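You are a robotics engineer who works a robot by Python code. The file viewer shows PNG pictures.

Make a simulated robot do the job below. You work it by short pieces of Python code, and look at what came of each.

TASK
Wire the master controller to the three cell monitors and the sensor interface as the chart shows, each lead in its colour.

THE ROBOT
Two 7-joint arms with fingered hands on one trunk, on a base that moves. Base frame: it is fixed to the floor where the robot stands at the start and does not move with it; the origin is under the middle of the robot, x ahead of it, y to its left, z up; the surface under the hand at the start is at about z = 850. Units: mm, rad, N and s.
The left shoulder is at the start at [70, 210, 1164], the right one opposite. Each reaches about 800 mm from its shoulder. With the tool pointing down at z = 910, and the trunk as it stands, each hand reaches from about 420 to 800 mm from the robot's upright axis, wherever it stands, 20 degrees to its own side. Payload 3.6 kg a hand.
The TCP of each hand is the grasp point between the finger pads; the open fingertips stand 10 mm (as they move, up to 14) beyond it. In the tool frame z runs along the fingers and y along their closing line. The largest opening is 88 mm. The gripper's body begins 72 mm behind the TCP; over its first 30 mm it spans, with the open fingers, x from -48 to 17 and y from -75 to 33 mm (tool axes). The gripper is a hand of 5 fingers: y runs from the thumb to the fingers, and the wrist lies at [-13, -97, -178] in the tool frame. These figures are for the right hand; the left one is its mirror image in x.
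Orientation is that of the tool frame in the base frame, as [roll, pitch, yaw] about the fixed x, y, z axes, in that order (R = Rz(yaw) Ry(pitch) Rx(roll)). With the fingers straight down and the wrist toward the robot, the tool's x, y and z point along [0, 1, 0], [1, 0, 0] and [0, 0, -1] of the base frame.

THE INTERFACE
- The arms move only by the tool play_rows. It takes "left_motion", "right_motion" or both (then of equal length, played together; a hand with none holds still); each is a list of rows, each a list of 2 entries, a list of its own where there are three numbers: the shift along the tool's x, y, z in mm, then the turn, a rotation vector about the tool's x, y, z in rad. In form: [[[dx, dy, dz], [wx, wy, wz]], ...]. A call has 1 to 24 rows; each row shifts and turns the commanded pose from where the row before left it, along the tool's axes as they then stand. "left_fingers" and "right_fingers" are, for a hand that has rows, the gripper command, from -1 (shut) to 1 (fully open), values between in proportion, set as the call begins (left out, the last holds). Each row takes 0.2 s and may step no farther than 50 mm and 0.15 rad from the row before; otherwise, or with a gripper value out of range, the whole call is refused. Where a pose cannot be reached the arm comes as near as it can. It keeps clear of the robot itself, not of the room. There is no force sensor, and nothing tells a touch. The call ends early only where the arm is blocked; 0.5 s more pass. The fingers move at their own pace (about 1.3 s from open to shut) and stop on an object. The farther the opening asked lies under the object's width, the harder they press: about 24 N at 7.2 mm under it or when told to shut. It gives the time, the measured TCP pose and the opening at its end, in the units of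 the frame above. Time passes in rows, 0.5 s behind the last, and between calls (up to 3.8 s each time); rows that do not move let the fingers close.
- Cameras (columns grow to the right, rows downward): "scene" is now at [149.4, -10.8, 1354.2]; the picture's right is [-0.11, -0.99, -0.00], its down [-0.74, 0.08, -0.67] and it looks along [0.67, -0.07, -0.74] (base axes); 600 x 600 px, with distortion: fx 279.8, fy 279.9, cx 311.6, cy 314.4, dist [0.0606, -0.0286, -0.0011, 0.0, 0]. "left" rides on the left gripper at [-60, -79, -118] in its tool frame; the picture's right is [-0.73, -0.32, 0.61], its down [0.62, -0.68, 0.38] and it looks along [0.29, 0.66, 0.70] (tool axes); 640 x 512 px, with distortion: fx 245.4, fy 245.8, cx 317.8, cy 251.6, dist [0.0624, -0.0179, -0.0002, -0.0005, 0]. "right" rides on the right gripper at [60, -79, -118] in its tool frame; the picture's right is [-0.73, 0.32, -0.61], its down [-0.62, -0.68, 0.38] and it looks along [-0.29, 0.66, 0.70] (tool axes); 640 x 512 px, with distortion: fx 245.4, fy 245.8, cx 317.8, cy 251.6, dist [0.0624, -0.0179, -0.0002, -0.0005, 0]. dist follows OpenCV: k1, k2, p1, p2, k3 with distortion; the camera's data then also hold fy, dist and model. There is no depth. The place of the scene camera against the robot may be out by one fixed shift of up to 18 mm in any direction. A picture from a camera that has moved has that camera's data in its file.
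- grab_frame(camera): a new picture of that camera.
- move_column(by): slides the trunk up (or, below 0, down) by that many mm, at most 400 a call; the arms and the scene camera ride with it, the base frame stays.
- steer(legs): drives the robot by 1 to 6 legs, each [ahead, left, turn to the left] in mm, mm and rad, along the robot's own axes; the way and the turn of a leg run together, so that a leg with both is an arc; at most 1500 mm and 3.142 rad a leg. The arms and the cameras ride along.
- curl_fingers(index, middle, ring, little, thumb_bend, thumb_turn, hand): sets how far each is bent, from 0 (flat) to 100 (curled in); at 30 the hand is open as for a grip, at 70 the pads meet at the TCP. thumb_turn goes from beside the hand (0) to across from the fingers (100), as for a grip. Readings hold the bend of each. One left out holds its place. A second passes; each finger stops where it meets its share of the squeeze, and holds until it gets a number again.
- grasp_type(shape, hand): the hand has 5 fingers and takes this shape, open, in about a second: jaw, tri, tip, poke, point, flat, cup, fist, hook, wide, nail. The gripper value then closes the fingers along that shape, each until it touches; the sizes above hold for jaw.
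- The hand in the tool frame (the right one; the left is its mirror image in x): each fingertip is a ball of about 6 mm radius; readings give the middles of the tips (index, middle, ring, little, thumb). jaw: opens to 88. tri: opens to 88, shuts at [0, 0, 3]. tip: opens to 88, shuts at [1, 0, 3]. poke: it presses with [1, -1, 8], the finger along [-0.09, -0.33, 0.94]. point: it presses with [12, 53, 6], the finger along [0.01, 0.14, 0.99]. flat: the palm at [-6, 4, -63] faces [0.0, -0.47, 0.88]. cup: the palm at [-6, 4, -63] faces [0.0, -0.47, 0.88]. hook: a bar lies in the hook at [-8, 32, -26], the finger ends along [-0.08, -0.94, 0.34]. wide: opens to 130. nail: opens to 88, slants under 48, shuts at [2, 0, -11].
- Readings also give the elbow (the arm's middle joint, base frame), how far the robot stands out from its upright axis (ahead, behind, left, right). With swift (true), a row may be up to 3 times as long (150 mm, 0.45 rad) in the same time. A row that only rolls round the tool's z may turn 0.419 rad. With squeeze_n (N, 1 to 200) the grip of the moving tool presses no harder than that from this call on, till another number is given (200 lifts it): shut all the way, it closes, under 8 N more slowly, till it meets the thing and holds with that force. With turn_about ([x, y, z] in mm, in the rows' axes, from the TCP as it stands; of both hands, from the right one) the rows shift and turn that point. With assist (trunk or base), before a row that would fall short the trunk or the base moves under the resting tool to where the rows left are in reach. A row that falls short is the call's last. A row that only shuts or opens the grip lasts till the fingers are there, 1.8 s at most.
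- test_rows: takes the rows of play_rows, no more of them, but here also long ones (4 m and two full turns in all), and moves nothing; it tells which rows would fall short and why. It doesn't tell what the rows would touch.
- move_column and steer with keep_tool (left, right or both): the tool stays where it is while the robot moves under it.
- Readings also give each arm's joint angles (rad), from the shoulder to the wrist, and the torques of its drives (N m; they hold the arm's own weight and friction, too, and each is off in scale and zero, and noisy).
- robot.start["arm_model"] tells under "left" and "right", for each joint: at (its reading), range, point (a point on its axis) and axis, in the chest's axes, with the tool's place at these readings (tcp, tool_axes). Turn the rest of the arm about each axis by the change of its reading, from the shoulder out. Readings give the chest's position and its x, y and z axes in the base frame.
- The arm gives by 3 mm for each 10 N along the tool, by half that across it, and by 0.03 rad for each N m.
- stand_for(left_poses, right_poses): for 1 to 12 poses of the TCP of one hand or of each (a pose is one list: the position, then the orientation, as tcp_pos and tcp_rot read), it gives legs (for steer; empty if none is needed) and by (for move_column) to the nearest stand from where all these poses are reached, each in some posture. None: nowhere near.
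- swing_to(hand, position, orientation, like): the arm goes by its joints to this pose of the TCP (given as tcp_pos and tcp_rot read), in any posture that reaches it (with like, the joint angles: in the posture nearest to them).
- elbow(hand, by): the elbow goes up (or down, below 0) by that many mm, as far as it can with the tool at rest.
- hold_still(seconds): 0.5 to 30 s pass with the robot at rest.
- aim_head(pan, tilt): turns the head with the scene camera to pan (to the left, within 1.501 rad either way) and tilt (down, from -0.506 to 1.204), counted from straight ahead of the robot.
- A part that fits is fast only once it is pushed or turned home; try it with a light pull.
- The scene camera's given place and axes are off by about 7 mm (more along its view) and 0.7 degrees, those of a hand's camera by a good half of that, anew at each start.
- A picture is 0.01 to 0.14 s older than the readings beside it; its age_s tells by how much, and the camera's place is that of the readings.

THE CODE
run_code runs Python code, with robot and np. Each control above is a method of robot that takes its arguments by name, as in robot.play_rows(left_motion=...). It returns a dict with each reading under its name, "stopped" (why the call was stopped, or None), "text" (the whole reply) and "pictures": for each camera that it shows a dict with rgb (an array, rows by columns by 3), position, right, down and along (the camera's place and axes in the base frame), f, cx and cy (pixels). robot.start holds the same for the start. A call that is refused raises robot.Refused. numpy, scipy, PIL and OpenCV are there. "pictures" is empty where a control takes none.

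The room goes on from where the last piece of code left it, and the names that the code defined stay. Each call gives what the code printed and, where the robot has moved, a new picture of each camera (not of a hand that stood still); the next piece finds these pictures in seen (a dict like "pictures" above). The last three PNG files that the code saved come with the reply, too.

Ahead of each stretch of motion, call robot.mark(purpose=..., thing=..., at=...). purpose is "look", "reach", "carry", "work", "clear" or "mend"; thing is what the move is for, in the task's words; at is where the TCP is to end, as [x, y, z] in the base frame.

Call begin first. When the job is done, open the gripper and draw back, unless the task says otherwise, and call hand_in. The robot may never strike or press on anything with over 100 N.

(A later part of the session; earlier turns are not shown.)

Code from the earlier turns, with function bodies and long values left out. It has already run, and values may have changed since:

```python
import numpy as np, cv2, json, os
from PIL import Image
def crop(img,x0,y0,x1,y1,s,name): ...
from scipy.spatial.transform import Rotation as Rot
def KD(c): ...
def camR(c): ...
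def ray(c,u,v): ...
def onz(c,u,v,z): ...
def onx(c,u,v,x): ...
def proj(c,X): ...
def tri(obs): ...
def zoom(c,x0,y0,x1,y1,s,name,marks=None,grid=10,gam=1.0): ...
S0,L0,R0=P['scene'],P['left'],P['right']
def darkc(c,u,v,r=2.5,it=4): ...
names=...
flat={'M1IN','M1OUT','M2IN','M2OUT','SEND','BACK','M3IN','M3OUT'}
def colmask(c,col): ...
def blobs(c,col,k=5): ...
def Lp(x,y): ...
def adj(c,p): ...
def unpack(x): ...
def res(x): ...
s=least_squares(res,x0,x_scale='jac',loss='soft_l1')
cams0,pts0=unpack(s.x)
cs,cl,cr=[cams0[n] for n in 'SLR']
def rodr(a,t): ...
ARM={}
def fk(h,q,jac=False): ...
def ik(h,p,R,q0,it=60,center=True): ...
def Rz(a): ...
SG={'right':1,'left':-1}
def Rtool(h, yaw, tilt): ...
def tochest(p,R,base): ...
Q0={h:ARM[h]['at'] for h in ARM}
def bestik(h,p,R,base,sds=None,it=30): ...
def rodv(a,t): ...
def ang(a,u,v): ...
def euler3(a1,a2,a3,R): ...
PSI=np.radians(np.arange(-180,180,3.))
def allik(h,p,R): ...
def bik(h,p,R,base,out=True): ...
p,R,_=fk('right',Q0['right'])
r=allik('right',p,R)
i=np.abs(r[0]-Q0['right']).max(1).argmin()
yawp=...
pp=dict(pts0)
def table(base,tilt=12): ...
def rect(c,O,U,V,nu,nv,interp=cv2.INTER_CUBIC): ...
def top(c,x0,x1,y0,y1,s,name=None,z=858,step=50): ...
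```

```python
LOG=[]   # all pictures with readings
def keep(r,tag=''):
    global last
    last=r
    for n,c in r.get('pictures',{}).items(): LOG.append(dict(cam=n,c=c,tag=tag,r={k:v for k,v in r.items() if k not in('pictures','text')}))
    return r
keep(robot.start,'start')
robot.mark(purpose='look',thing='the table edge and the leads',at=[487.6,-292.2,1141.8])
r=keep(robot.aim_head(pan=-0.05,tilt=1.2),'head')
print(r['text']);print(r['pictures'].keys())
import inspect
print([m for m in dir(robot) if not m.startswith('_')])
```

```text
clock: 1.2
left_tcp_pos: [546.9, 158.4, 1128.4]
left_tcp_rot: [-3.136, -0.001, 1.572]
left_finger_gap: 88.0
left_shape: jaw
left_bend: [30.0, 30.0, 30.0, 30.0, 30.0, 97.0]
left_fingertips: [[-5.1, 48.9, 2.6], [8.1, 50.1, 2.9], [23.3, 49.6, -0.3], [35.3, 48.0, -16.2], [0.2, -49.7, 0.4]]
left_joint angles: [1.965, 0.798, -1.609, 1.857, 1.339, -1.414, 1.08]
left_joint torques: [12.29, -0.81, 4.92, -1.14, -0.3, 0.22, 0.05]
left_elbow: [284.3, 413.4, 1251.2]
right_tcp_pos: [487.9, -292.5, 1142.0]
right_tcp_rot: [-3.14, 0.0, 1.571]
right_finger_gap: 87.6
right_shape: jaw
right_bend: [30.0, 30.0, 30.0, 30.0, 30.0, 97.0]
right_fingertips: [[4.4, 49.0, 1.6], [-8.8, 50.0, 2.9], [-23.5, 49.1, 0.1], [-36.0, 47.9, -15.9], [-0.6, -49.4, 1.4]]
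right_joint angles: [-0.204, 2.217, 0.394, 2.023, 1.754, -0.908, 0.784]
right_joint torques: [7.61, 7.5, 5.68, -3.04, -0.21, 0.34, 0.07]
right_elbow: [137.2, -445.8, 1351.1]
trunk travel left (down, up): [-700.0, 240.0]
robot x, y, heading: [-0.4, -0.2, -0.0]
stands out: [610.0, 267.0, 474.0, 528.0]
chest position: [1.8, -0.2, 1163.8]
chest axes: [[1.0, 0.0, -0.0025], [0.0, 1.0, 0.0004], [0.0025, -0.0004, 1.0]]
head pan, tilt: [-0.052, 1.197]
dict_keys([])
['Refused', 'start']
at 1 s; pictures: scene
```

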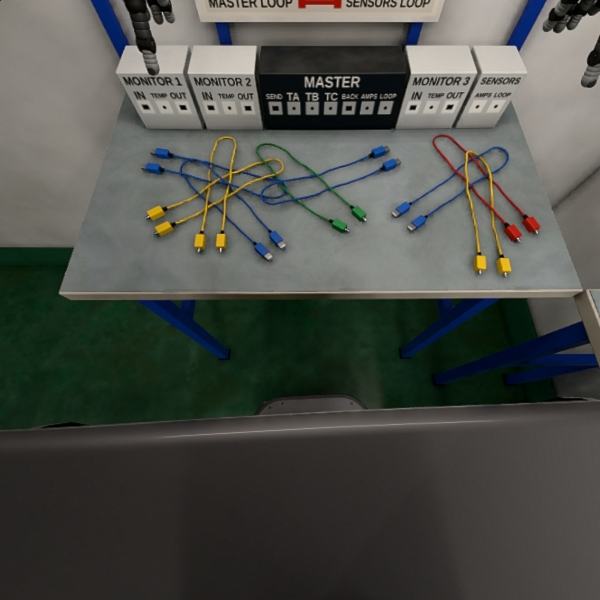

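```python
keep({**r,'pictures':seen},'head');S1=seen['scene'];print(S1['position'],S1['along'])
def widest(h,poses,base,step=0.33):
    prev=None;hist=[]
    for p,R in poses:
        r=allik(h,*tochest(p,R,base))
        if r is None: return -9,None
        Q,E,mg,rs=r;s_=mg.min(1);ok=(s_>-0.02)&(-SG[h]*E[:,1]>170);Q,E,s_=Q[ok],E[ok],s_[ok]
        if not len(Q): return -5,None
        if prev is None: val=s_;bp=None
        else:
            D=np.abs(Q[:,None]-prev[0][None]).max(2);V=np.where(D<step,prev[1][None]-D*1e-3,-9);bp=V.argmax(1);val=np.minimum(s_,V.max(1))+s_*1e-3
        prev=(Q,val);hist.append((Q,E,bp))
    i=prev[1].argmax();v=prev[1][i];path=[]
    for Q,E,bp in hist[::-1]:
        path.append((Q[i],E[i]));i=bp[i] if bp is not None else 0
    return v,path[::-1]
def simple(h,k,s,tilt=12,n=30):
    y0=yawp[k];y0=SG[h]*((SG[h]*y0+100)%360-100)
    a=np.r_[pp[k][:2],866];b=pp[s]+[-50,0,7];ps=[(a,Rtool(h,y0,tilt))]
    for t in np.linspace(0,1,n): ps.append((a+(b-a)*t+[0,0,60*(1-t)],Rtool(h,y0+(-2-y0)*t,tilt)))
    ps.append((b+[36,0,0],Rtool(h,-2,tilt)));return ps
for base,jobs in (((200,-60,0,1380),[('right','b6','M3OUT'),('right','y6','M3T'),('right','r1','SLOOP'),('right','g1','SAMPS'),('right','r2','LOOP'),('right','b1','M3IN'),('left','b1','M2IN'),('left','b2','M2OUT'),('left','b7','M2IN'),('left','y3','M2T'),('left','y1','M1T'),('left','b4','M1IN'),('left','b3','M1IN')]),
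                  ((200,120,0,1380),[('right','b1','M3IN'),('right','b5','BACK'),('right','y5','TC'),('right','b7','M3IN'),('right','y3','TB'),('right','y2','TA'),('right','g2','AMPS')])):
    print(base)
    for h,k,s_ in jobs:
        v,path=widest(h,simple(h,k,s_),base)
        print(' ',h,k,s_,round(v,2),*([path[0][0],path[15][0],path[-1][0]] if path else []))
```

```text
[ 118.8   -3.9 1324.5] [ 0.36 -0.02 -0.93]
(200, -60, 0, 1380)
  right b6 M3OUT 0.06 [ 0.79  1.05 -1.89  1.84  0.66 -0.16  0.42] [ 0.94  1.02 -1.92  2.01 -0.03 -0.98  2.13] [ 1.32  0.39 -2.26  1.19  1.07 -1.25  2.85]
  right y6 M3T 0.03 [ 0.64  1.28 -1.75  1.73 -1.1   0.68  1.35] [ 0.71  1.31 -1.73  2.02 -0.19 -0.47  1.79] [ 1.32  0.29 -2.27  1.15  1.13 -1.28  2.88]
  right r1 SLOOP 0.18 [ 1.03  1.09 -2.08  1.28 -0.81  1.01  0.96] [ 0.94  1.37 -1.88  1.66 -0.55  0.02  2.12] [ 1.31  0.59 -2.26  1.19  0.99 -1.13  2.74]
  right g1 SAMPS 0.13 [ 1.07  0.38 -2.01  1.34  2.03 -0.89 -1.5 ] [ 0.68  1.05 -1.48  1.86  0.43 -0.47  1.02] [ 1.3   0.53 -2.23  1.2   1.   -1.2   2.78]
  right r2 LOOP -0.01 [ 1.02  1.11 -2.07  1.45  2.24 -0.9  -2.04] [-0.03  1.06 -0.69  1.94  0.55 -0.55  0.69] [ 1.31 -0.02 -2.38  0.93  1.36 -1.29  2.89]
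  right b1 M3IN -9
  left b1 M2IN -5
  left b2 M2OUT -5
  left b7 M2IN 0.11 [ 0.79  0.93 -1.98  1.96 -0.17 -0.42  1.37] [ 1.2   0.81 -2.25  2.03  0.02 -1.14  2.41] [ 1.33  0.29 -2.33  1.09  1.14 -1.18  2.79]
  left y3 M2T 0.07 [ 0.72  1.07 -1.7   1.71  1.91 -0.61 -1.35] [ 0.81  1.11 -1.74  1.98 -0.   -0.65  1.71] [ 1.33  0.2  -2.33  1.06  1.18 -1.22  2.82]
  left y1 M1T 0.21 [ 1.21  0.76 -2.31  1.15 -0.91  1.15  0.75] [ 1.12  1.19 -1.99  1.45 -0.46  0.31  1.89] [ 1.3   0.51 -2.24  1.08  1.01 -1.1   2.64]
  left b4 M1IN -9.0 [ 1.03 -0.15  1.89  0.64  0.96  1.28 -0.53] [ 1.38  0.53 -2.38  1.13 -1.7   1.28 -0.09] [ 1.27  0.58 -2.21  1.03 -2.15  1.05 -0.57]
  left b3 M1IN -9
(200, 120, 0, 1380)
  right b1 M3IN -9.0 [ 0.95 -0.22  1.53  0.45  1.22  1.43 -0.44] [ 1.41  0.41 -2.44  1.15 -1.62  1.27 -0.03] [ 1.3   0.58 -2.24  1.15 -2.14  1.13 -0.43]
  right b5 BACK 0.04 [ 0.13  1.15 -0.9   1.5   2.05 -0.6  -1.27] [ 0.89  1.14 -1.81  1.91  0.01 -0.77  2.02] [ 1.33  0.26 -2.31  1.1   1.17 -1.25  2.86]
  right y5 TC 0.02 [ 0.81  1.31 -1.97  1.3  -0.68  0.95  0.81] [ 0.9   1.38 -1.93  1.91 -0.32 -0.3   1.95] [ 1.32  0.15 -2.32  1.04  1.23 -1.27  2.87]
  right b7 M3IN 0.2 [ 1.03  0.44 -2.02  1.52  1.86 -0.89 -1.44] [ 0.61  1.14 -1.45  1.89  0.53 -0.38  0.85] [ 1.3   0.58 -2.24  1.15  1.   -1.13  2.71]
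  right y3 TB 0.01 [ 0.76  0.44 -1.75  1.64  1.18 -0.59 -0.34] [ 1.18  0.52 -2.2   1.95  0.06 -1.08  2.2 ] [ 1.31  0.03 -2.37  0.94  1.33 -1.28  2.87]
  right y2 TA 0.01 [ 0.75  0.1  -1.9   1.53  0.07 -0.88  1.51] [ 1.35 -0.05 -2.38  1.69  0.6  -1.31  2.8 ] [ 1.23 -0.05 -2.23  0.8   1.24 -1.36  2.81]
  right g2 AMPS 0.08 [ 1.06  0.75 -2.03  1.52  2.   -0.91 -1.71] [ 0.4   1.12 -1.15  1.86  0.66 -0.43  0.68] [ 1.31  0.38 -2.25  1.14  1.08 -1.24  2.82]
at 1 s; pictures: none, as the robot has not moved
```

```python
def brm(h,p,R,base,br):
    r=allik(h,*tochest(p,R,base))
    if r is None: return -9
    Q,E,mg,rs=r;ok=(-SG[h]*E[:,1]>170)&(Q[:,1]<1.5)&(Q[:,2]<0)&((Q[:,5]<0) if br=='A' else (Q[:,5]>0))
    if rs<15 or not ok.any(): return -5
    return mg[ok].min(1).max()
ys=(-200,-250,-300,-350,-400,-450,-500,-550,-600)
print(ys)
for tilt in (12,25):
  for hd in (-.3,0,.3):
    for X,cz in ((570,1300),(570,1380),(620,1250),(620,1320),(670,1200)):
        print(tilt,hd,X,cz,np.array([min(brm('right',[X+dx,y,908],Rtool('right',-2,tilt),(0,0,hd,cz),'A') for dx in (-14,-45)) for y in ys]))
```

```text
(-200, -250, -300, -350, -400, -450, -500, -550, -600)
12 -0.3 570 1300 [-5.    0.11  0.18  0.21  0.24  0.3   0.36 -5.   -9.  ]
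12 -0.3 570 1380 [-9 -5 -5 -5 -5 -9 -9 -9 -9]
12 -0.3 620 1250 [-5.   -5.    0.11  0.22 -5.   -5.   -9.   -9.   -9.  ]
12 -0.3 620 1320 [-9 -9 -9 -9 -9 -9 -9 -9 -9]
12 -0.3 670 1200 [-9 -9 -9 -9 -9 -9 -9 -9 -9]
12 0 570 1300 [-0.01  0.04  0.09  0.15  0.2   0.25  0.33  0.4   0.5 ]
12 0 570 1380 [ 0.04  0.08  0.13  0.2   0.28  0.37  0.44 -5.   -9.  ]
12 0 620 1250 [ 0.11  0.11  0.14  0.15  0.2   0.25  0.31  0.37 -5.  ]
12 0 620 1320 [ 0.14  0.16  0.2   0.22  0.27  0.33  0.41 -5.   -9.  ]
12 0 670 1200 [ 0.08  0.12  0.12  0.16  0.19  0.23 -5.   -9.   -9.  ]
12 0.3 570 1300 [-0.05 -0.07  0.01  0.09  0.15  0.22  0.32  0.45  0.57]
12 0.3 570 1380 [-0.02 -0.02  0.04  0.12  0.21  0.31  0.44  0.57  0.64]
12 0.3 620 1250 [-0.    0.05  0.07  0.08  0.12  0.18  0.25  0.35  0.47]
12 0.3 620 1320 [-0.    0.05  0.11  0.19  0.24  0.33  0.42  0.52 -5.  ]
12 0.3 670 1200 [ 0.05  0.04  0.04  0.08  0.1   0.15  0.22  0.32 -5.  ]
25 -0.3 570 1300 [-0.04  0.    0.06  0.12  0.2   0.3   0.4   0.51 -5.  ]
25 -0.3 570 1380 [-5.    0.08  0.14  0.27  0.34  0.42 -5.   -9.   -9.  ]
25 -0.3 620 1250 [-5.    0.12  0.16  0.23  0.3   0.35  0.42 -5.   -9.  ]
25 -0.3 620 1320 [-5.   -5.    0.21  0.27 -5.   -5.   -9.   -9.   -9.  ]
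25 -0.3 670 1200 [-5 -5 -5 -5 -5 -9 -9 -9 -9]
25 0 570 1300 [ 0.   -0.02 -0.    0.01  0.11  0.2   0.32  0.43  0.57]
25 0 570 1380 [ 0.02  0.11  0.13  0.15  0.19  0.28  0.39  0.52 -5.  ]
25 0 620 1250 [-0.07 -0.03  0.01  0.09  0.17  0.27  0.36  0.45  0.57]
25 0 620 1320 [-0.05 -0.01  0.04  0.12  0.2   0.3   0.41  0.53 -5.  ]
25 0 670 1200 [ 0.05  0.09  0.14  0.18  0.24  0.28  0.36  0.44 -5.  ]
25 0.3 570 1300 [ 0.01  0.02 -0.01 -0.03  0.08  0.2   0.32  0.45  0.55]
25 0.3 570 1380 [0.08 0.11 0.08 0.08 0.15 0.27 0.39 0.53 0.68]
25 0.3 620 1250 [-0.03 -0.07 -0.05  0.03  0.13  0.22  0.3   0.42  0.56]
25 0.3 620 1320 [ 0.02 -0.01 -0.02  0.06  0.15  0.27  0.39  0.52  0.66]
25 0.3 670 1200 [-0.07 -0.02  0.05  0.09  0.13  0.21  0.29  0.4   0.54]
at 1 s; pictures: none, as the robot has not moved
```

```python
for by in (0,-60,-120,-170):
    base=(155,by,0,1320);print(base,' '.join('%s>%s:%.2f'%(k,s_,widest(h,simple(h,k,s_),base)[0]) for h,k,s_ in [('right','b6','M3OUT'),('right','y6','M3T'),('right','r1','SLOOP'),('right','g1','SAMPS'),('right','r2','LOOP'),('left','b1','M2IN'),('left','b2','M2OUT'),('left','b2','SEND'),('left','b7','M2IN'),('left','y3','M2T'),('left','y1','M1T')]))
for by in (60,120,200,300,450):
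    base=(155,by,0,1320);print(base,' '.join('%s>%s:%.2f'%(k,s_,widest(h,simple(h,k,s_),base)[0]) for h,k,s_ in [('right','r2','LOOP'),('right','b5','BACK'),('right','y5','TC'),('right','b7','M3IN'),('right','y3','TB'),('right','y2','TA'),('right','g2','AMPS'),('right','b4','SEND'),('right','b3','M2IN'),('right','b3','M1OUT')]))
```

```text
(155, 0, 0, 1320) b6>M3OUT:0.19 y6>M3T:0.16 r1>SLOOP:0.15 g1>SAMPS:0.25 r2>LOOP:0.10 b1>M2IN:-5.00 b2>M2OUT:-5.00 b2>SEND:-5.00 b7>M2IN:0.14 y3>M2T:0.13 y1>M1T:0.17
(155, -60, 0, 1320) b6>M3OUT:0.14 y6>M3T:0.11 r1>SLOOP:0.23 g1>SAMPS:0.19 r2>LOOP:0.09 b1>M2IN:-5.00 b2>M2OUT:-5.00 b2>SEND:-5.00 b7>M2IN:0.17 y3>M2T:0.16 y1>M1T:0.10
(155, -120, 0, 1320) b6>M3OUT:0.09 y6>M3T:0.08 r1>SLOOP:0.17 g1>SAMPS:0.14 r2>LOOP:-5.00 b1>M2IN:0.20 b2>M2OUT:0.16 b2>SEND:0.14 b7>M2IN:0.22 y3>M2T:0.18 y1>M1T:0.05
(155, -170, 0, 1320) b6>M3OUT:0.07 y6>M3T:0.07 r1>SLOOP:0.12 g1>SAMPS:0.09 r2>LOOP:-5.00 b1>M2IN:0.22 b2>M2OUT:0.18 b2>SEND:0.15 b7>M2IN:0.25 y3>M2T:0.21 y1>M1T:-5.00
(155, 60, 0, 1320) r2>LOOP:0.12 b5>BACK:0.11 y5>TC:0.10 b7>M3IN:0.17 y3>TB:-5.00 y2>TA:-5.00 g2>AMPS:0.11 b4>SEND:-9.00 b3>M2IN:-9.00 b3>M1OUT:-9.00
(155, 120, 0, 1320) r2>LOOP:0.02 b5>BACK:0.13 y5>TC:0.12 b7>M3IN:0.23 y3>TB:0.11 y2>TA:-5.00 g2>AMPS:0.16 b4>SEND:-5.00 b3>M2IN:-5.00 b3>M1OUT:-5.00
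(155, 200, 0, 1320) r2>LOOP:-9.00 b5>BACK:0.18 y5>TC:0.01 b7>M3IN:0.32 y3>TB:0.14 y2>TA:0.11 g2>AMPS:0.21 b4>SEND:-5.00 b3>M2IN:-5.00 b3>M1OUT:-5.00
(155, 300, 0, 1320) r2>LOOP:-9.00 b5>BACK:0.27 y5>TC:-9.00 b7>M3IN:-9.00 y3>TB:0.20 y2>TA:0.18 g2>AMPS:0.17 b4>SEND:0.16 b3>M2IN:-5.00 b3>M1OUT:-5.00
(155, 450, 0, 1320) r2>LOOP:-9.00 b5>BACK:-9.00 y5>TC:-9.00 b7>M3IN:-9.00 y3>TB:0.36 y2>TA:0.31 g2>AMPS:-5.00 b4>SEND:0.26 b3>M2IN:0.17 b3>M1OUT:0.14
at 1 s; pictures: none, as the robot has not moved
```

```python
robot.mark(purpose='reach',thing='blue lead for MONITOR 3 OUT',at=[495,-233,940])
r=keep(robot.move_column(by=156,keep_tool='both'),'col');print(r['stopped'],r['chest position'],r['right_joint angles'],r['left_joint angles'])
r=keep(robot.steer(legs=[[155,-20,0]]),'steer1');print(r['stopped'],r['pictures'].keys())
r=keep(robot.grasp_type(shape='tri',hand='right'),'tri');print(r['text'])
```

```text
None [2.4, -0.5, 1321.2] [-0.531, 2.162, 0.283, 2.168, 1.121, -0.675, 1.26] [1.702, 0.836, -1.777, 1.972, 0.988, -1.199, 1.286]
None dict_keys([])
clock: 7.2
left_tcp_pos: [704.1, 135.0, 1129.7]
left_tcp_rot: [-3.138, 0.001, 1.567]
left_finger_gap: 88.0
left_shape: jaw
left_bend: [30.0, 30.0, 30.0, 30.0, 30.0, 97.0]
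left_fingertips: [[-5.1, 48.9, 2.6], [8.1, 50.1, 2.9], [23.3, 49.6, -0.3], [35.3, 48.0, -16.2], [0.2, -49.7, 0.4]]
left_joint angles: [1.703, 0.834, -1.775, 1.972, 0.988, -1.201, 1.288]
left_joint torques: [12.63, 0.25, 5.12, -0.24, -0.36, 0.17, 0.05]
left_elbow: [455.7, 397.3, 1347.6]
right_tcp_pos: [643.0, -314.0, 1139.6]
right_tcp_rot: [-3.139, 0.001, 1.564]
right_finger_gap: 86.1
right_shape: tri
right_bend: [31.0, 30.0, 92.0, 92.0, 30.0, 97.0]
right_fingertips: [[6.2, 48.9, 1.7], [-6.4, 49.7, 2.6], [-21.5, -7.1, -41.7], [-30.9, -7.0, -45.7], [-0.6, -49.4, 1.4]]
right_joint angles: [-0.531, 2.164, 0.284, 2.168, 1.122, -0.675, 1.26]
right_joint torques: [8.23, 7.04, 5.83, -1.62, -0.19, 0.29, 0.07]
right_elbow: [337.5, -480.3, 1460.7]
trunk travel left (down, up): [-857.0, 83.0]
robot x, y, heading: [155.5, -23.3, -0.009]
stands out: [610.0, 267.0, 486.0, 540.0]
chest position: [160.4, -20.6, 1320.8]
chest axes: [[1.0, -0.0044, -0.0024], [0.0044, 1.0, 0.0004], [0.0024, -0.0004, 1.0]]
head pan, tilt: [-0.052, 1.197]
at 7 s; pictures: scene, right, left
```

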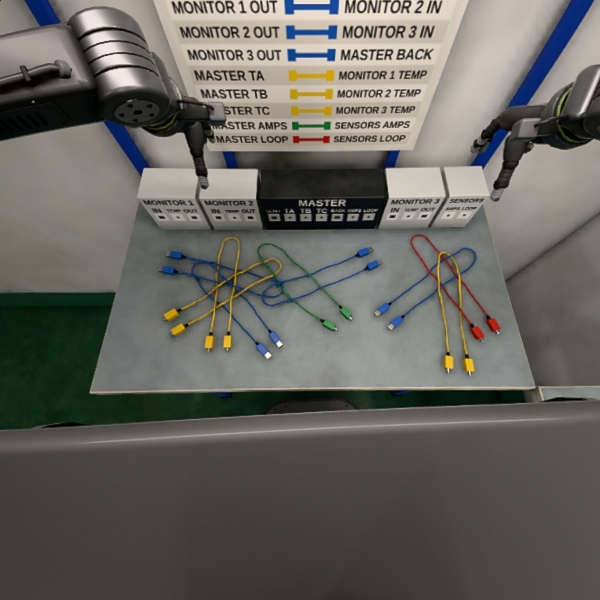

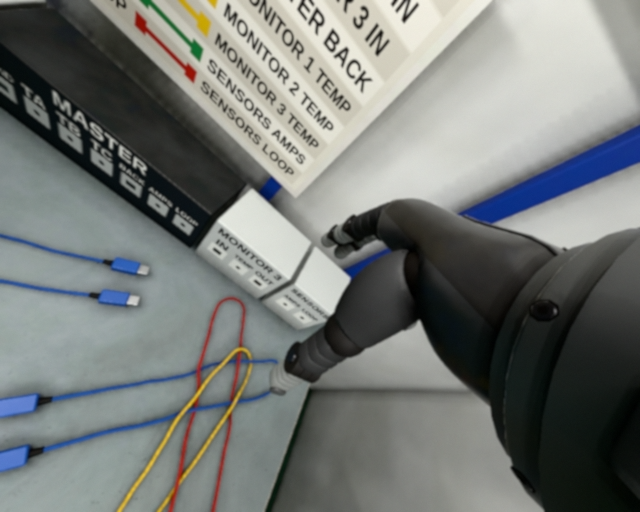

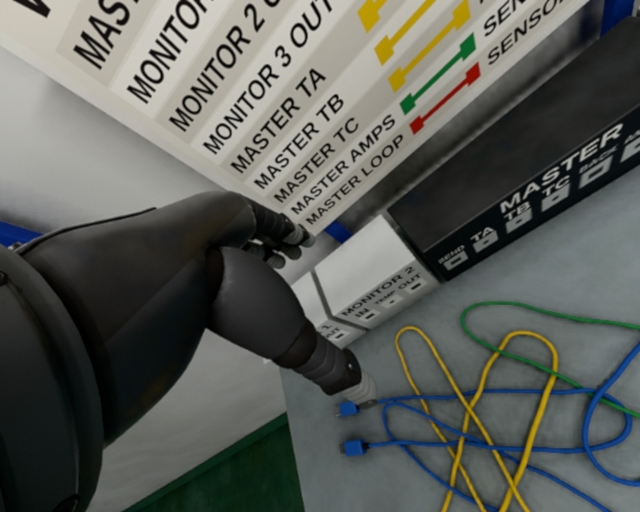

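```python
keep({**r,'pictures':seen},'stand1')
CAL={'scene':s.x[0:6].copy(),'left':s.x[6:12].copy(),'right':s.x[12:18].copy()}
SU=dict(zip(names,np.cumsum([0,40,40,60,40,40,60,40,40,40,40,40,40,60,40,40,60,40])-440.))  # along the row, to the right, BACK=0
PAN=np.array([768.6,-110.3,901.3,np.radians(-2.21)])
def pax(PAN):
    n=np.array([np.cos(PAN[3]),np.sin(PAN[3]),0]);return n,np.array([n[1],-n[0],0]),np.array([0,0,1.])
def sock(k,P_=None):
    P_=PAN if P_ is None else P_;n,u,w=pax(P_);return P_[:3]+u*SU[k]
def cam(i): return adj(LOG[i]['c'],CAL[LOG[i]['cam']])
def prect(c,u0,u1,v0,v1,s,d=0):
    n,u,w=pax(PAN);return rect(c,PAN[:3]+u*u0+w*v1+n*d,u/s,-w/s,int((u1-u0)*s)+1,int((v1-v0)*s)+1)
for i,e in enumerate(LOG): print(i,e['cam'],e['tag'],e['c']['position'])
Image.fromarray(np.vstack([prect(cam(i),-200,180,-55,70,4) for i in (2,1)])).save('a.png')
Image.fromarray(np.vstack([prect(cam(i),-470,350,-55,70,2) for i in range(len(LOG))][0:8])).save('b.png')
```

```text
0 scene start [ 149.4  -10.8 1354.2]
1 right start [ 408.8 -232.  1258.1]
2 left start [ 467.5   99.  1246.2]
3 scene head [ 118.8   -3.9 1324.5]
4 right head [ 409.3 -232.4 1258.4]
5 left head [ 467.8   98.7 1246.7]
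6 scene stand1 [ 276.   -25.  1481.4]
7 right stand1 [ 563.6 -254.6 1259. ]
8 left stand1 [ 624.6   77.1 1246.7]
at 7 s; pictures: a.png
```

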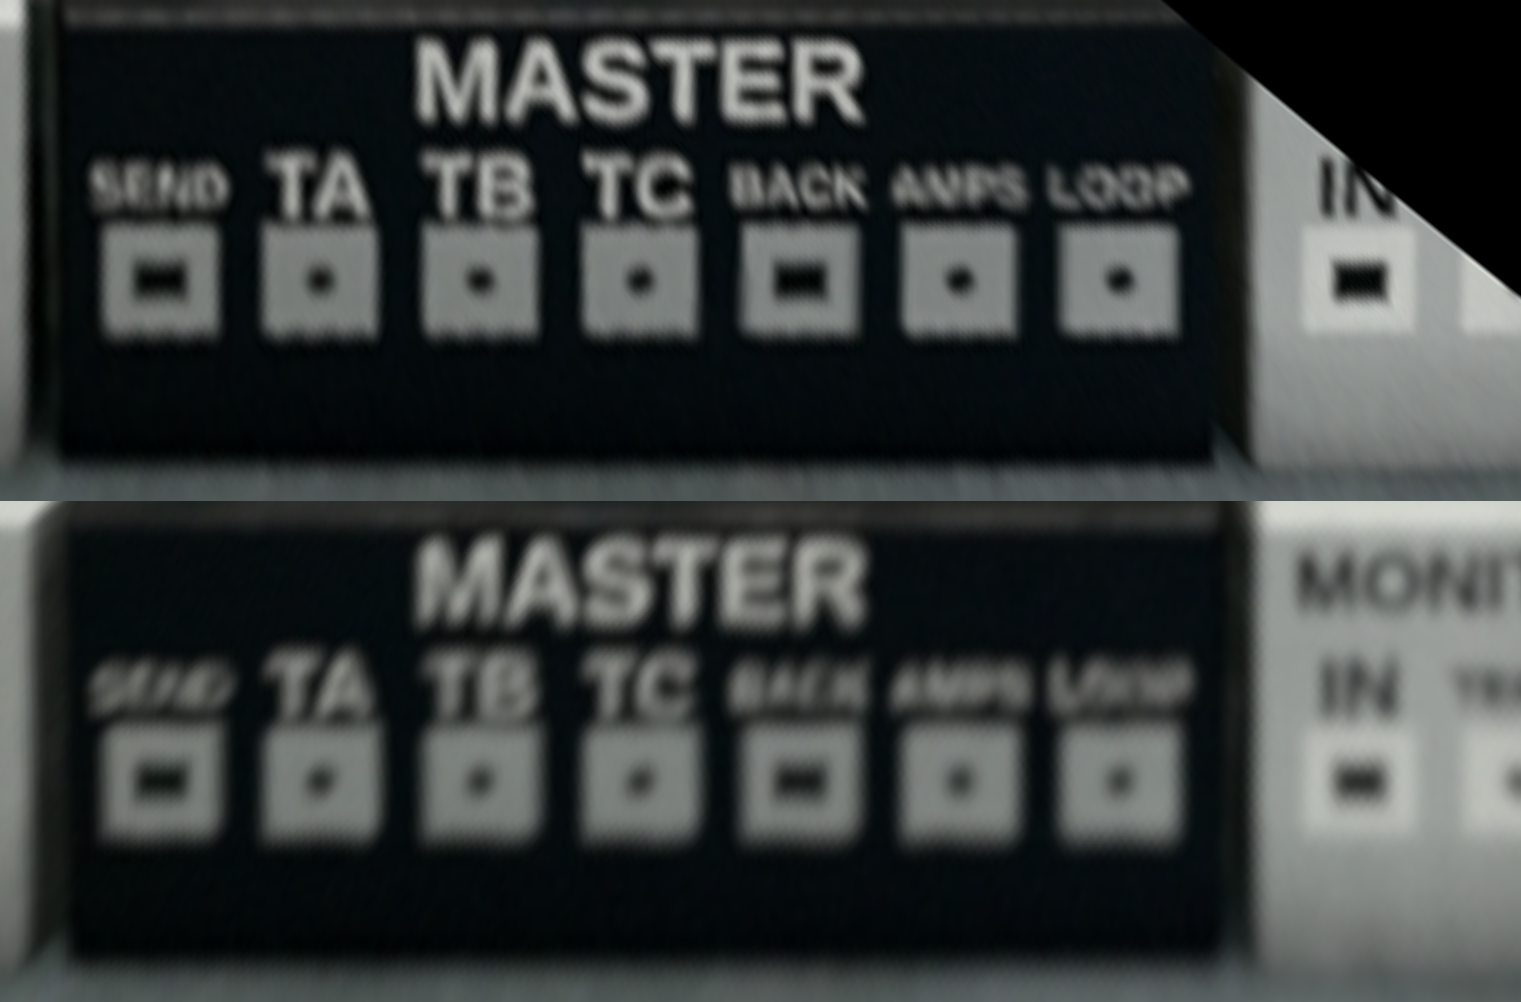

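```python
USED=set()
def find_sock(c,k,du=0.,dv=0.,s=3):
    n,u,w=pax(PAN);X=sock(k);d=X-c['position'];dist=np.linalg.norm(d);cosv=d@n/dist
    if cosv<0.2: return None
    uv=proj(c,X)[0];H,W=c['rgb'].shape[:2]
    if (d@camR(c)[:,2])/dist<0.5 or not(12<uv[0]<W-12 and 12<uv[1]<H-12): return None
    hu,hv=(10.,8.5) if k in flat else (7.5,7.5)
    for it in range(5):
        a=rect(c,X+u*(du-12)+w*(dv+12),u/s,-w/s,24*s+1,24*s+1).astype(float)
        g=a.mean(2)**1.0;U,V=np.meshgrid(np.linspace(-12,12,24*s+1),np.linspace(12,-12,24*s+1))
        m=(abs(U)<=hu)&(abs(V)<=hv)
        hi=np.percentile(g[m],85);lo=g[m].min()
        if hi-lo<12: return None
        wt=np.clip(lo+.65*(hi-lo)-g,0,None)*m
        e=np.array([(wt*U).sum(),(wt*V).sum()])/wt.sum();du+=e[0];dv+=e[1]
    if np.abs(e).max()>.1: return None
    ring=(abs(U)<=hu+.5)&(abs(V)<=hv+.5)&~((abs(U)<hu-.7)&(abs(V)<hv-.7))
    asym=np.abs(g-g[::-1,::-1])[m].mean()/(hi-lo);sat=(a.max(2)-a.min(2))[m].max()
    if g[ring].min()<lo+.45*(hi-lo) or asym>.1 or sat>38: return None
    return proj(c,X+u*du+w*dv)[0],du,dv,cosv
def detect(i,skip=()):
    c=cam(i);best={}
    for du0,dv0 in ((0,0),(0,4),(0,-4),(4,0),(-4,0)):
        f={k:find_sock(c,k,du0,dv0) for k in names if k not in USED and k not in skip};f={k:v for k,v in f.items() if v is not None and np.hypot(v[1],v[2])<9}
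        if len(f)>len(best): best=f
    LOG[i]['det']={k:v[0] for k,v in best.items()};return best
for i in range(len(LOG)):
    f=detect(i);print(i,LOG[i]['cam'],' '.join('%s(%.1f,%.1f)'%(k,v[1],v[2]) for k,v in f.items()))
```

```text
0 scene M1IN(-0.3,-0.3) M1T(-0.1,-0.0) M1OUT(-0.2,0.0) M2IN(-0.1,0.2) M2T(0.1,0.2) M2OUT(0.0,0.2) SEND(0.0,0.1) TA(0.1,0.1) TB(0.1,-0.3) TC(0.0,-0.2) BACK(-0.0,-0.2) AMPS(-0.0,-0.2) LOOP(-0.1,0.2) M3IN(-0.1,-0.2) M3T(0.0,-0.3) M3OUT(-0.2,-0.2) SAMPS(-0.3,0.2) SLOOP(-0.3,-0.0)
1 right M2T(0.2,0.0) M2OUT(0.0,0.1) SEND(0.2,0.0) TA(-0.0,0.0) TB(-0.1,-0.1) TC(0.0,-0.1) BACK(0.0,-0.0) AMPS(-0.0,-0.0) LOOP(-0.1,0.0) M3IN(-0.0,-0.2) M3T(-0.1,-0.2) M3OUT(-0.4,-0.2) SAMPS(-0.1,-0.2) SLOOP(0.0,-0.5)
2 left M1T(0.0,0.3) M1OUT(-0.1,0.1) M2IN(-0.1,0.1) M2T(-0.1,0.0) M2OUT(0.0,0.1) SEND(-0.0,0.0) TA(0.0,-0.0) TB(-0.0,-0.1) TC(0.0,-0.1) BACK(-0.0,-0.1) AMPS(-0.1,-0.0) LOOP(-0.0,0.0) M3IN(-0.1,-0.1)
3 scene M1IN(-1.3,-4.1) M1T(-1.1,-4.3) M1OUT(-1.1,-4.2) M2IN(-1.0,-4.3) M2T(-0.9,-4.4) M2OUT(-0.8,-4.6) SEND(-0.9,-4.5) TA(-0.6,-4.6) TB(-0.7,-4.6) TC(-0.6,-4.7) BACK(-0.5,-4.8) AMPS(-0.6,-4.9) LOOP(-0.5,-4.9) M3IN(-0.4,-5.0) M3T(-0.5,-5.0) M3OUT(-0.5,-5.0) SAMPS(-0.4,-5.1) SLOOP(-0.6,-5.1)
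4 right M2T(0.3,-0.0) M2OUT(0.1,0.1) SEND(0.3,0.0) TA(0.1,-0.1) TB(-0.0,-0.1) TC(0.0,-0.1) BACK(0.2,-0.1) AMPS(-0.0,0.0) LOOP(-0.0,-0.0) M3IN(-0.1,-0.2) M3T(0.0,-0.3) M3OUT(-0.3,-0.2) SAMPS(-0.1,-0.2) SLOOP(0.0,-0.5)
5 left M1T(-0.1,0.3) M1OUT(-0.3,0.2) M2IN(-0.2,0.1) M2T(-0.2,0.0) M2OUT(-0.0,0.1) SEND(-0.1,0.0) TA(-0.0,0.0) TB(-0.0,-0.1) TC(-0.0,-0.1) BACK(-0.0,-0.1) AMPS(-0.1,-0.0) LOOP(-0.1,0.0) M3IN(-0.0,-0.1)
6 scene M1IN(-1.9,-4.8) M1T(-1.7,-4.4) M1OUT(-1.6,-4.8) M2IN(-1.3,-4.8) M2T(-1.1,-5.0) M2OUT(-1.0,-4.6) SEND(-1.0,-5.0) TA(-0.8,-4.7) TB(-0.7,-4.9) TC(-0.6,-5.1) BACK(-0.4,-5.1) AMPS(-0.4,-5.2) LOOP(-0.4,-5.0) M3IN(-0.1,-5.2) M3T(0.0,-5.1) M3OUT(0.1,-5.5) SAMPS(0.1,-5.3) SLOOP(0.1,-5.2)
7 right TA(-2.0,-2.2) TB(-1.7,-2.2) TC(-1.3,-2.3) BACK(-1.0,-2.2) AMPS(-0.6,-2.0) LOOP(-0.4,-2.1) M3IN(0.0,-2.3) M3T(0.3,-2.5) M3OUT(0.5,-2.3) SAMPS(1.1,-1.9) SLOOP(1.2,-2.3)
8 left M1OUT(0.4,-0.4) M2IN(0.3,-0.3) M2T(0.2,-0.2) M2OUT(0.1,-0.2) SEND(0.3,-0.2) TA(0.4,-0.3) TB(0.4,-0.3) TC(0.6,-0.3) BACK(0.6,-0.2)
at 7 s; pictures: none, as the robot has not moved
```

```python
SHIFT=np.zeros(3)
def pj(pos,R,c,X):
    q=(X-pos)@R;x=q[:,0]/q[:,2];y=q[:,1]/q[:,2];D=c['dist'];r2=x*x+y*y;f=1+D[0]*r2+D[1]*r2*r2
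    return np.c_[c['f']*(x*f+2*D[2]*x*y+D[3]*(r2+2*x*x))+c['cx'],c.get('fy',c['f'])*(y*f+D[2]*(r2+2*y*y)+2*D[3]*x*y)+c['cy']]
def rv(v): return cv2.Rodrigues(np.asarray(v,float))[0]
def cpose(e,cal,shift):
    c=e['c']
    if 'R0' not in e: e['R0']=camR(c)
    R0=e['R0'];pos=np.array(c['position'])+R0@cal[:3]
    if e['cam']=='scene': pos=pos+shift
    return pos,R0@rv(cal[3:6])
def cam(i):
    e=LOG[i];pos,R=cpose(e,CAL[e['cam']],SHIFT);d=dict(e['c']);d['position']=pos;d['right'],d['down'],d['along']=R.T;return d
LM={}   # extra landmarks: name -> xyz ; observations in LOG[i]['lm']
def BA(verbose=True,sp=.22,sr=.0007):
    global PAN,SHIFT,COV
    ims=[e for e in LOG if len(e.get('det',{}))+len(e.get('lm',{}))>=1]
    lmn=[k for k in LM if sum(k in e.get('lm',{}) for e in ims)>=2]
    off={'scene':4,'left':10,'right':16}
    x=np.r_[PAN,CAL['scene'],CAL['left'],CAL['right'],SHIFT,np.concatenate([LM[k] for k in lmn]) if lmn else []]
    N=len(x);pri=np.r_[50,50,50,.1,[5]*3,[.008]*3,[2.5]*3,[.005]*3,[2.5]*3,[.005]*3,[9]*3,[1e3]*(N-25)]
    mu=np.r_[x[:4],np.zeros(21),x[25:]];stp=np.r_[.01,.01,.01,1e-5,([.01]*3+[1e-5]*3)*3,[.01]*(N-22)]
    def f(e,x,nz=np.zeros(6)):
        o=off[e['cam']];pos,R=cpose(e,x[o:o+6],x[22:25]);ks=list(e.get('det',{}));ls=[k for k in e.get('lm',{}) if k in lmn]
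        X=np.array([sock(k,x[:4]) for k in ks]+[x[25+3*lmn.index(k):28+3*lmn.index(k)] for k in ls])
        if e['cam']!='scene': t=np.array(e['r'][e['cam']+'_tcp_pos'])
        else: t=pos
        Rn=rv(nz[3:]);return (pj(t+Rn@(pos-t)+nz[:3],Rn@R,e['c'],X)-np.array([e['det'][k] for k in ks]+[e['lm'][k] for k in ls])).ravel(),ks,ls
    for it in range(4):
        H=np.diag(1/pri**2);g=(x-mu)/pri**2;out=[]
        for e in ims:
            if not e.get('det') and not [k for k in e.get('lm',{}) if k in lmn]: continue
            r0,ks,ls=f(e,x);o=off[e['cam']];idx=list(range(4))+list(range(o,o+6))+([22,23,24] if e['cam']=='scene' else [])+[25+3*lmn.index(k)+j for k in ls for j in range(3)]
            J=np.zeros((len(r0),len(idx)))
            for a,j in enumerate(idx):
                xx=x.copy();xx[j]+=stp[j];J[:,a]=(f(e,xx)[0]-r0)/stp[j]
            sg=np.array([sp]*3+[sr]*3)*(2 if e['cam']=='scene' else 1);Jn=np.array([(f(e,x,np.eye(6)[j]*sg[j])[0]-r0) for j in range(6)]).T
            s0=np.repeat([.1]*len(ks)+[.35]*len(ls),2)*e.get('w',1)
            Wm=np.linalg.inv(np.diag(s0**2)+Jn@Jn.T);own=s0**2*(Wm@r0)
            s0=s0*np.sqrt(1+(own/s0/2.5)**2);Wm=np.linalg.inv(np.diag(s0**2)+Jn@Jn.T)
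            H[np.ix_(idx,idx)]+=J.T@Wm@J;g[idx]+=J.T@Wm@r0;out.append((e,r0,Jn.T@Wm@r0))
        x=x-np.linalg.solve(H,g)
    COV=np.linalg.inv(H);sd=np.sqrt(np.diag(COV))
    PAN=x[:4].copy();SHIFT=x[22:25].copy()
    for n,o in off.items(): CAL[n]=x[o:o+6].copy()
    for j,k in enumerate(lmn): LM[k]=x[25+3*j:28+3*j].copy()
    if verbose:
        k=np.array([1,1,1,1e3,1e3,1e3])
        print('PAN',PAN[:3],np.degrees(PAN[3]).round(3),'sd',sd[:3],'shift',SHIFT)
        for n,o in off.items(): print(' ',n,CAL[n]*k,'sd',sd[o:o+6]*k)
        print('  rms',' '.join('%s%d:%.2f/%.1f'%(e['cam'][0],[id(a) for a in LOG].index(id(e)),np.sqrt((r0**2).mean()),np.abs(z).max()) for e,r0,z in out[-14:]))
for i in (4,5): LOG[i]['det']={}
BA()
def pose(h,r=None):
    r=r or last;return np.array(r[h+'_tcp_pos'],float),Rot.from_euler('xyz',r[h+'_tcp_rot']).as_matrix()
def basep(r=None):
    r=r or last;c=r['chest position'];a=r['chest axes'];return (c[0],c[1],np.arctan2(a[0][1],a[0][0]),c[2])
def eul(R): return [float(v) for v in Rot.from_matrix(R).as_euler('xyz')]
print(basep())
v,path=widest('right',simple('right','b6','M3OUT'),basep());print(v,path[0],path[15],path[-1])
r_=allik('right',*tochest([495,-233,925],Rtool('right',143,12),basep()));Q,E,mg,_=r_
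for q,e_,m_ in zip(Q[::4],E[::4],mg[::4]):
    if m_.min()>.1 and e_[1]<-200 and q[1]<1.5 and q[2]<0: print(q,e_,m_.min().round(2))
```

```text
PAN [ 769.56 -111.55  901.15] -2.315 sd [1.82 1.8  1.79] shift [ 8.81  4.05 -1.51]
  scene [-1.14 -0.52 -1.47 -3.63  2.18 -5.6 ] sd [4.36 1.88 2.78 2.88 1.15 1.52]
  left [ 1.84 -0.98  4.76  1.49 -2.45  4.24] sd [1.79 1.82 1.75 1.97 1.56 1.27]
  right [ 1.02  0.74 -5.62  3.57  4.2   1.53] sd [1.8  1.82 1.75 2.03 1.66 1.23]
  rms s0:0.15/0.4 r1:0.29/2.0 l2:0.09/0.6 s3:0.11/0.2 s6:0.06/0.2 r7:0.36/1.8 l8:0.11/0.8
(160.4, -20.6, np.float64(-0.004399971605663162), 1320.8)
0.17021265167383284 (array([ 0.98,  1.18, -1.89,  1.91,  1.51, -0.25, -0.36]), array([ 179.77, -483.74,  -84.96])) (array([ 1.3 ,  1.13, -2.1 ,  2.05,  0.18, -0.87,  2.03]), array([ 211.89, -476.2 ,  -55.17])) (array([ 1.48,  0.42, -2.34,  1.16,  1.21, -1.2 ,  2.7 ]), array([ 352.43, -317.09,  -45.04]))
[ 0.98  1.31 -1.73  2.08 -1.7   0.41  2.89] [ 153.23 -498.95  -62.86] 0.11
[ 0.34  1.27 -1.    2.08 -1.75  0.59  2.83] [ 120.05 -495.99 -101.18] 0.17
[-0.01  1.15 -0.56  2.08 -1.8   0.77  2.77] [  90.42 -483.06 -140.34] 0.23
[-0.17  0.99 -0.31  2.08 -1.86  0.95  2.71] [  65.64 -460.73 -178.62] 0.29
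[-0.23  0.81 -0.15  2.08 -1.93  1.13  2.64] [  46.8  -429.98 -214.36] 0.29
[-0.25  0.64 -0.02  2.08 -2.    1.3   2.56] [  34.71 -392.14 -245.99] 0.12
[ 1.51  1.23 -2.35  2.08  1.47 -0.23 -0.19] [ 188.51 -491.81  -27.05] 0.21
[ 0.98  1.31 -1.73  2.08  1.44 -0.41 -0.25] [ 153.23 -498.95  -62.86] 0.43
[ 0.34  1.27 -1.    2.08  1.39 -0.59 -0.31] [ 120.05 -495.99 -101.18] 0.43
[-0.01  1.15 -0.56  2.08  1.34 -0.77 -0.37] [  90.42 -483.06 -140.34] 0.43
[-0.17  0.99 -0.31  2.08  1.28 -0.95 -0.43] [  65.64 -460.73 -178.62] 0.43
[-0.23  0.81 -0.15  2.08  1.22 -1.13 -0.5 ] [  46.8  -429.98 -214.36] 0.29
[-0.25  0.64 -0.02  2.08  1.14 -1.3  -0.58] [  34.71 -392.14 -245.99] 0.12
at 7 s; pictures: none, as the robot has not moved
```

```python
def fkw(h,q,base=None):
    bx,by,bh,cz=base or basep();p,R,ps=fk(h,q);Rb=Rz(bh);return Rb@p+[bx,by,cz],Rb@R,ps@Rb.T+[bx,by,cz]
def nearest(h,p,R,like,base=None):
    Q,E,mg,_=allik(h,*tochest(p,R,base or basep()));d=np.abs(Q-like).sum(1)+(mg.min(1)<0)*9;return Q[d.argmin()]
def swingpath(h,q1,n=9):
    q0=np.array(last[h+'_joint angles'])
    return np.array([fkw(h,q0+(q1-q0)*t)[0] for t in np.linspace(0,1,n)])
p1=np.array([495,-234,940.]);R1=Rtool('right',145,10)
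q1=nearest('right',p1,R1,np.array([0.6,1.3,-1.3,2.08,1.42,-0.5,-0.28]));pa=swingpath('right',q1);print(q1,'\n',pa)
if pa[:,2].min()>925 and pa[:,0].max()<720:
    r=keep(robot.swing_to(hand='right',position=list(p1),orientation=eul(R1),like=[float(v) for v in q1]),'sw');print(r['text'])
```

```text
[ 0.54  1.33 -1.2   2.13  1.39 -0.56 -0.29] 
 [[ 641.63 -313.56 1143.19]
 [ 620.11 -359.95 1125.92]
 [ 595.29 -388.08 1101.08]
 [ 571.12 -397.3  1070.67]
 [ 550.13 -388.49 1037.85]
 [ 533.14 -363.96 1006.05]
 [ 519.48 -327.12  978.2 ]
 [ 507.43 -282.22  956.06]
 [ 494.93 -233.96  940.  ]]
clock: 10.4
left_tcp_pos: [704.5, 134.9, 1129.5]
left_tcp_rot: [-3.137, -0.001, 1.567]
left_finger_gap: 88.0
left_shape: jaw
left_bend: [30.0, 30.0, 30.0, 30.0, 30.0, 97.0]
left_fingertips: [[-5.1, 48.9, 2.6], [8.1, 50.1, 2.9], [23.3, 49.6, -0.3], [35.3, 48.0, -16.2], [0.2, -49.7, 0.4]]
left_joint angles: [1.703, 0.834, -1.775, 1.97, 0.99, -1.201, 1.286]
left_joint torques: [12.47, 0.03, 4.7, 0.08, -0.34, 0.11, 0.09]
left_elbow: [455.7, 397.3, 1347.6]
right_tcp_pos: [495.9, -234.6, 940.5]
right_tcp_rot: [3.137, -0.176, 2.531]
right_finger_gap: 86.1
right_shape: tri
right_bend: [31.0, 30.0, 95.0, 96.0, 30.0, 97.0]
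right_fingertips: [[6.2, 48.9, 1.7], [-6.4, 49.7, 2.6], [-21.1, -6.3, -46.1], [-30.4, -7.1, -52.7], [-0.6, -49.4, 1.4]]
right_joint angles: [0.517, 1.33, -1.175, 2.135, 1.384, -0.562, -0.29]
right_joint torques: [5.38, 8.17, 5.21, 3.07, 0.13, 0.49, 0.09]
right_elbow: [283.5, -522.7, 1241.2]
trunk travel left (down, up): [-857.0, 83.0]
robot x, y, heading: [155.5, -23.3, -0.009]
stands out: [610.0, 267.0, 485.0, 572.0]
chest position: [160.3, -20.7, 1320.3]
chest axes: [[1.0, -0.0044, -0.0023], [0.0044, 1.0, 0.0005], [0.0023, -0.0005, 1.0]]
head pan, tilt: [-0.052, 1.197]
at 10 s; pictures: scene, right
```

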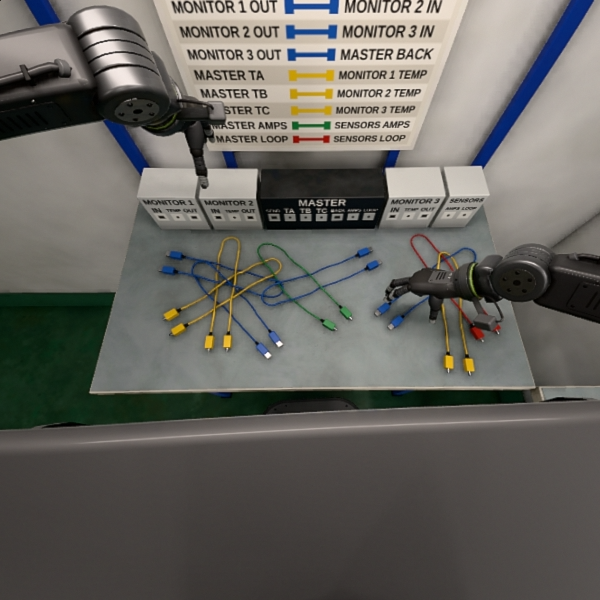

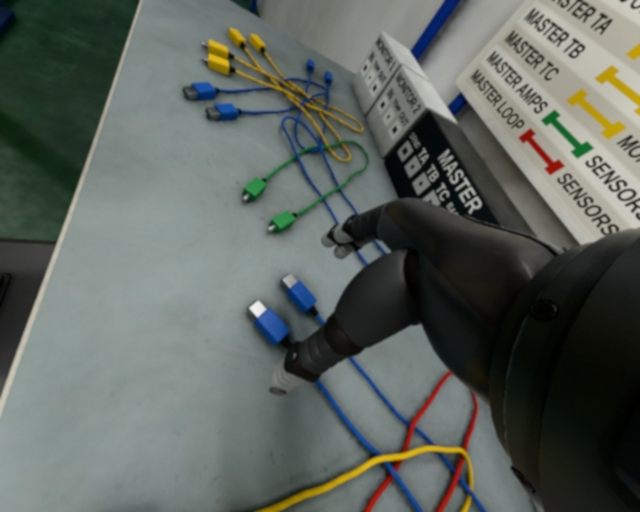

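```python
def logseen(tag):
    n0=len(LOG)
    for n,c in seen.items():
        if not any(e['cam']==n and np.array_equal(e['c']['rgb'],c['rgb']) for e in LOG[-12:]):
            LOG.append(dict(cam=n,c=c,tag=tag,r={k:v for k,v in last.items() if k not in('pictures','text')}))
    return {LOG[i]['cam']:i for i in range(n0,len(LOG))}
ix=logseen('pre b6');print(ix)
f=detect(ix['right']);print(' '.join('%s(%.1f,%.1f)'%(k,v[1],v[2]) for k,v in f.items()))
c=cam(ix['right'])
zoom(c,230,255,350,365,10,'a.png');zoom(c,170,15,380,245,5,'b.png');zoom(c,330,370,510,512,6,'c.png')
```

```text
{'scene': 9, 'right': 10, 'left': 11}
M1IN(-2.4,0.5) M1T(-2.1,0.3) M1OUT(-2.0,0.3) M2IN(-1.7,0.0) M2T(-2.0,0.0) M2OUT(-1.6,-0.2) SEND(-1.5,-0.4) TA(-1.4,-0.5) TB(-1.3,-0.6)
at 10 s; pictures: a.png, b.png, c.png
```

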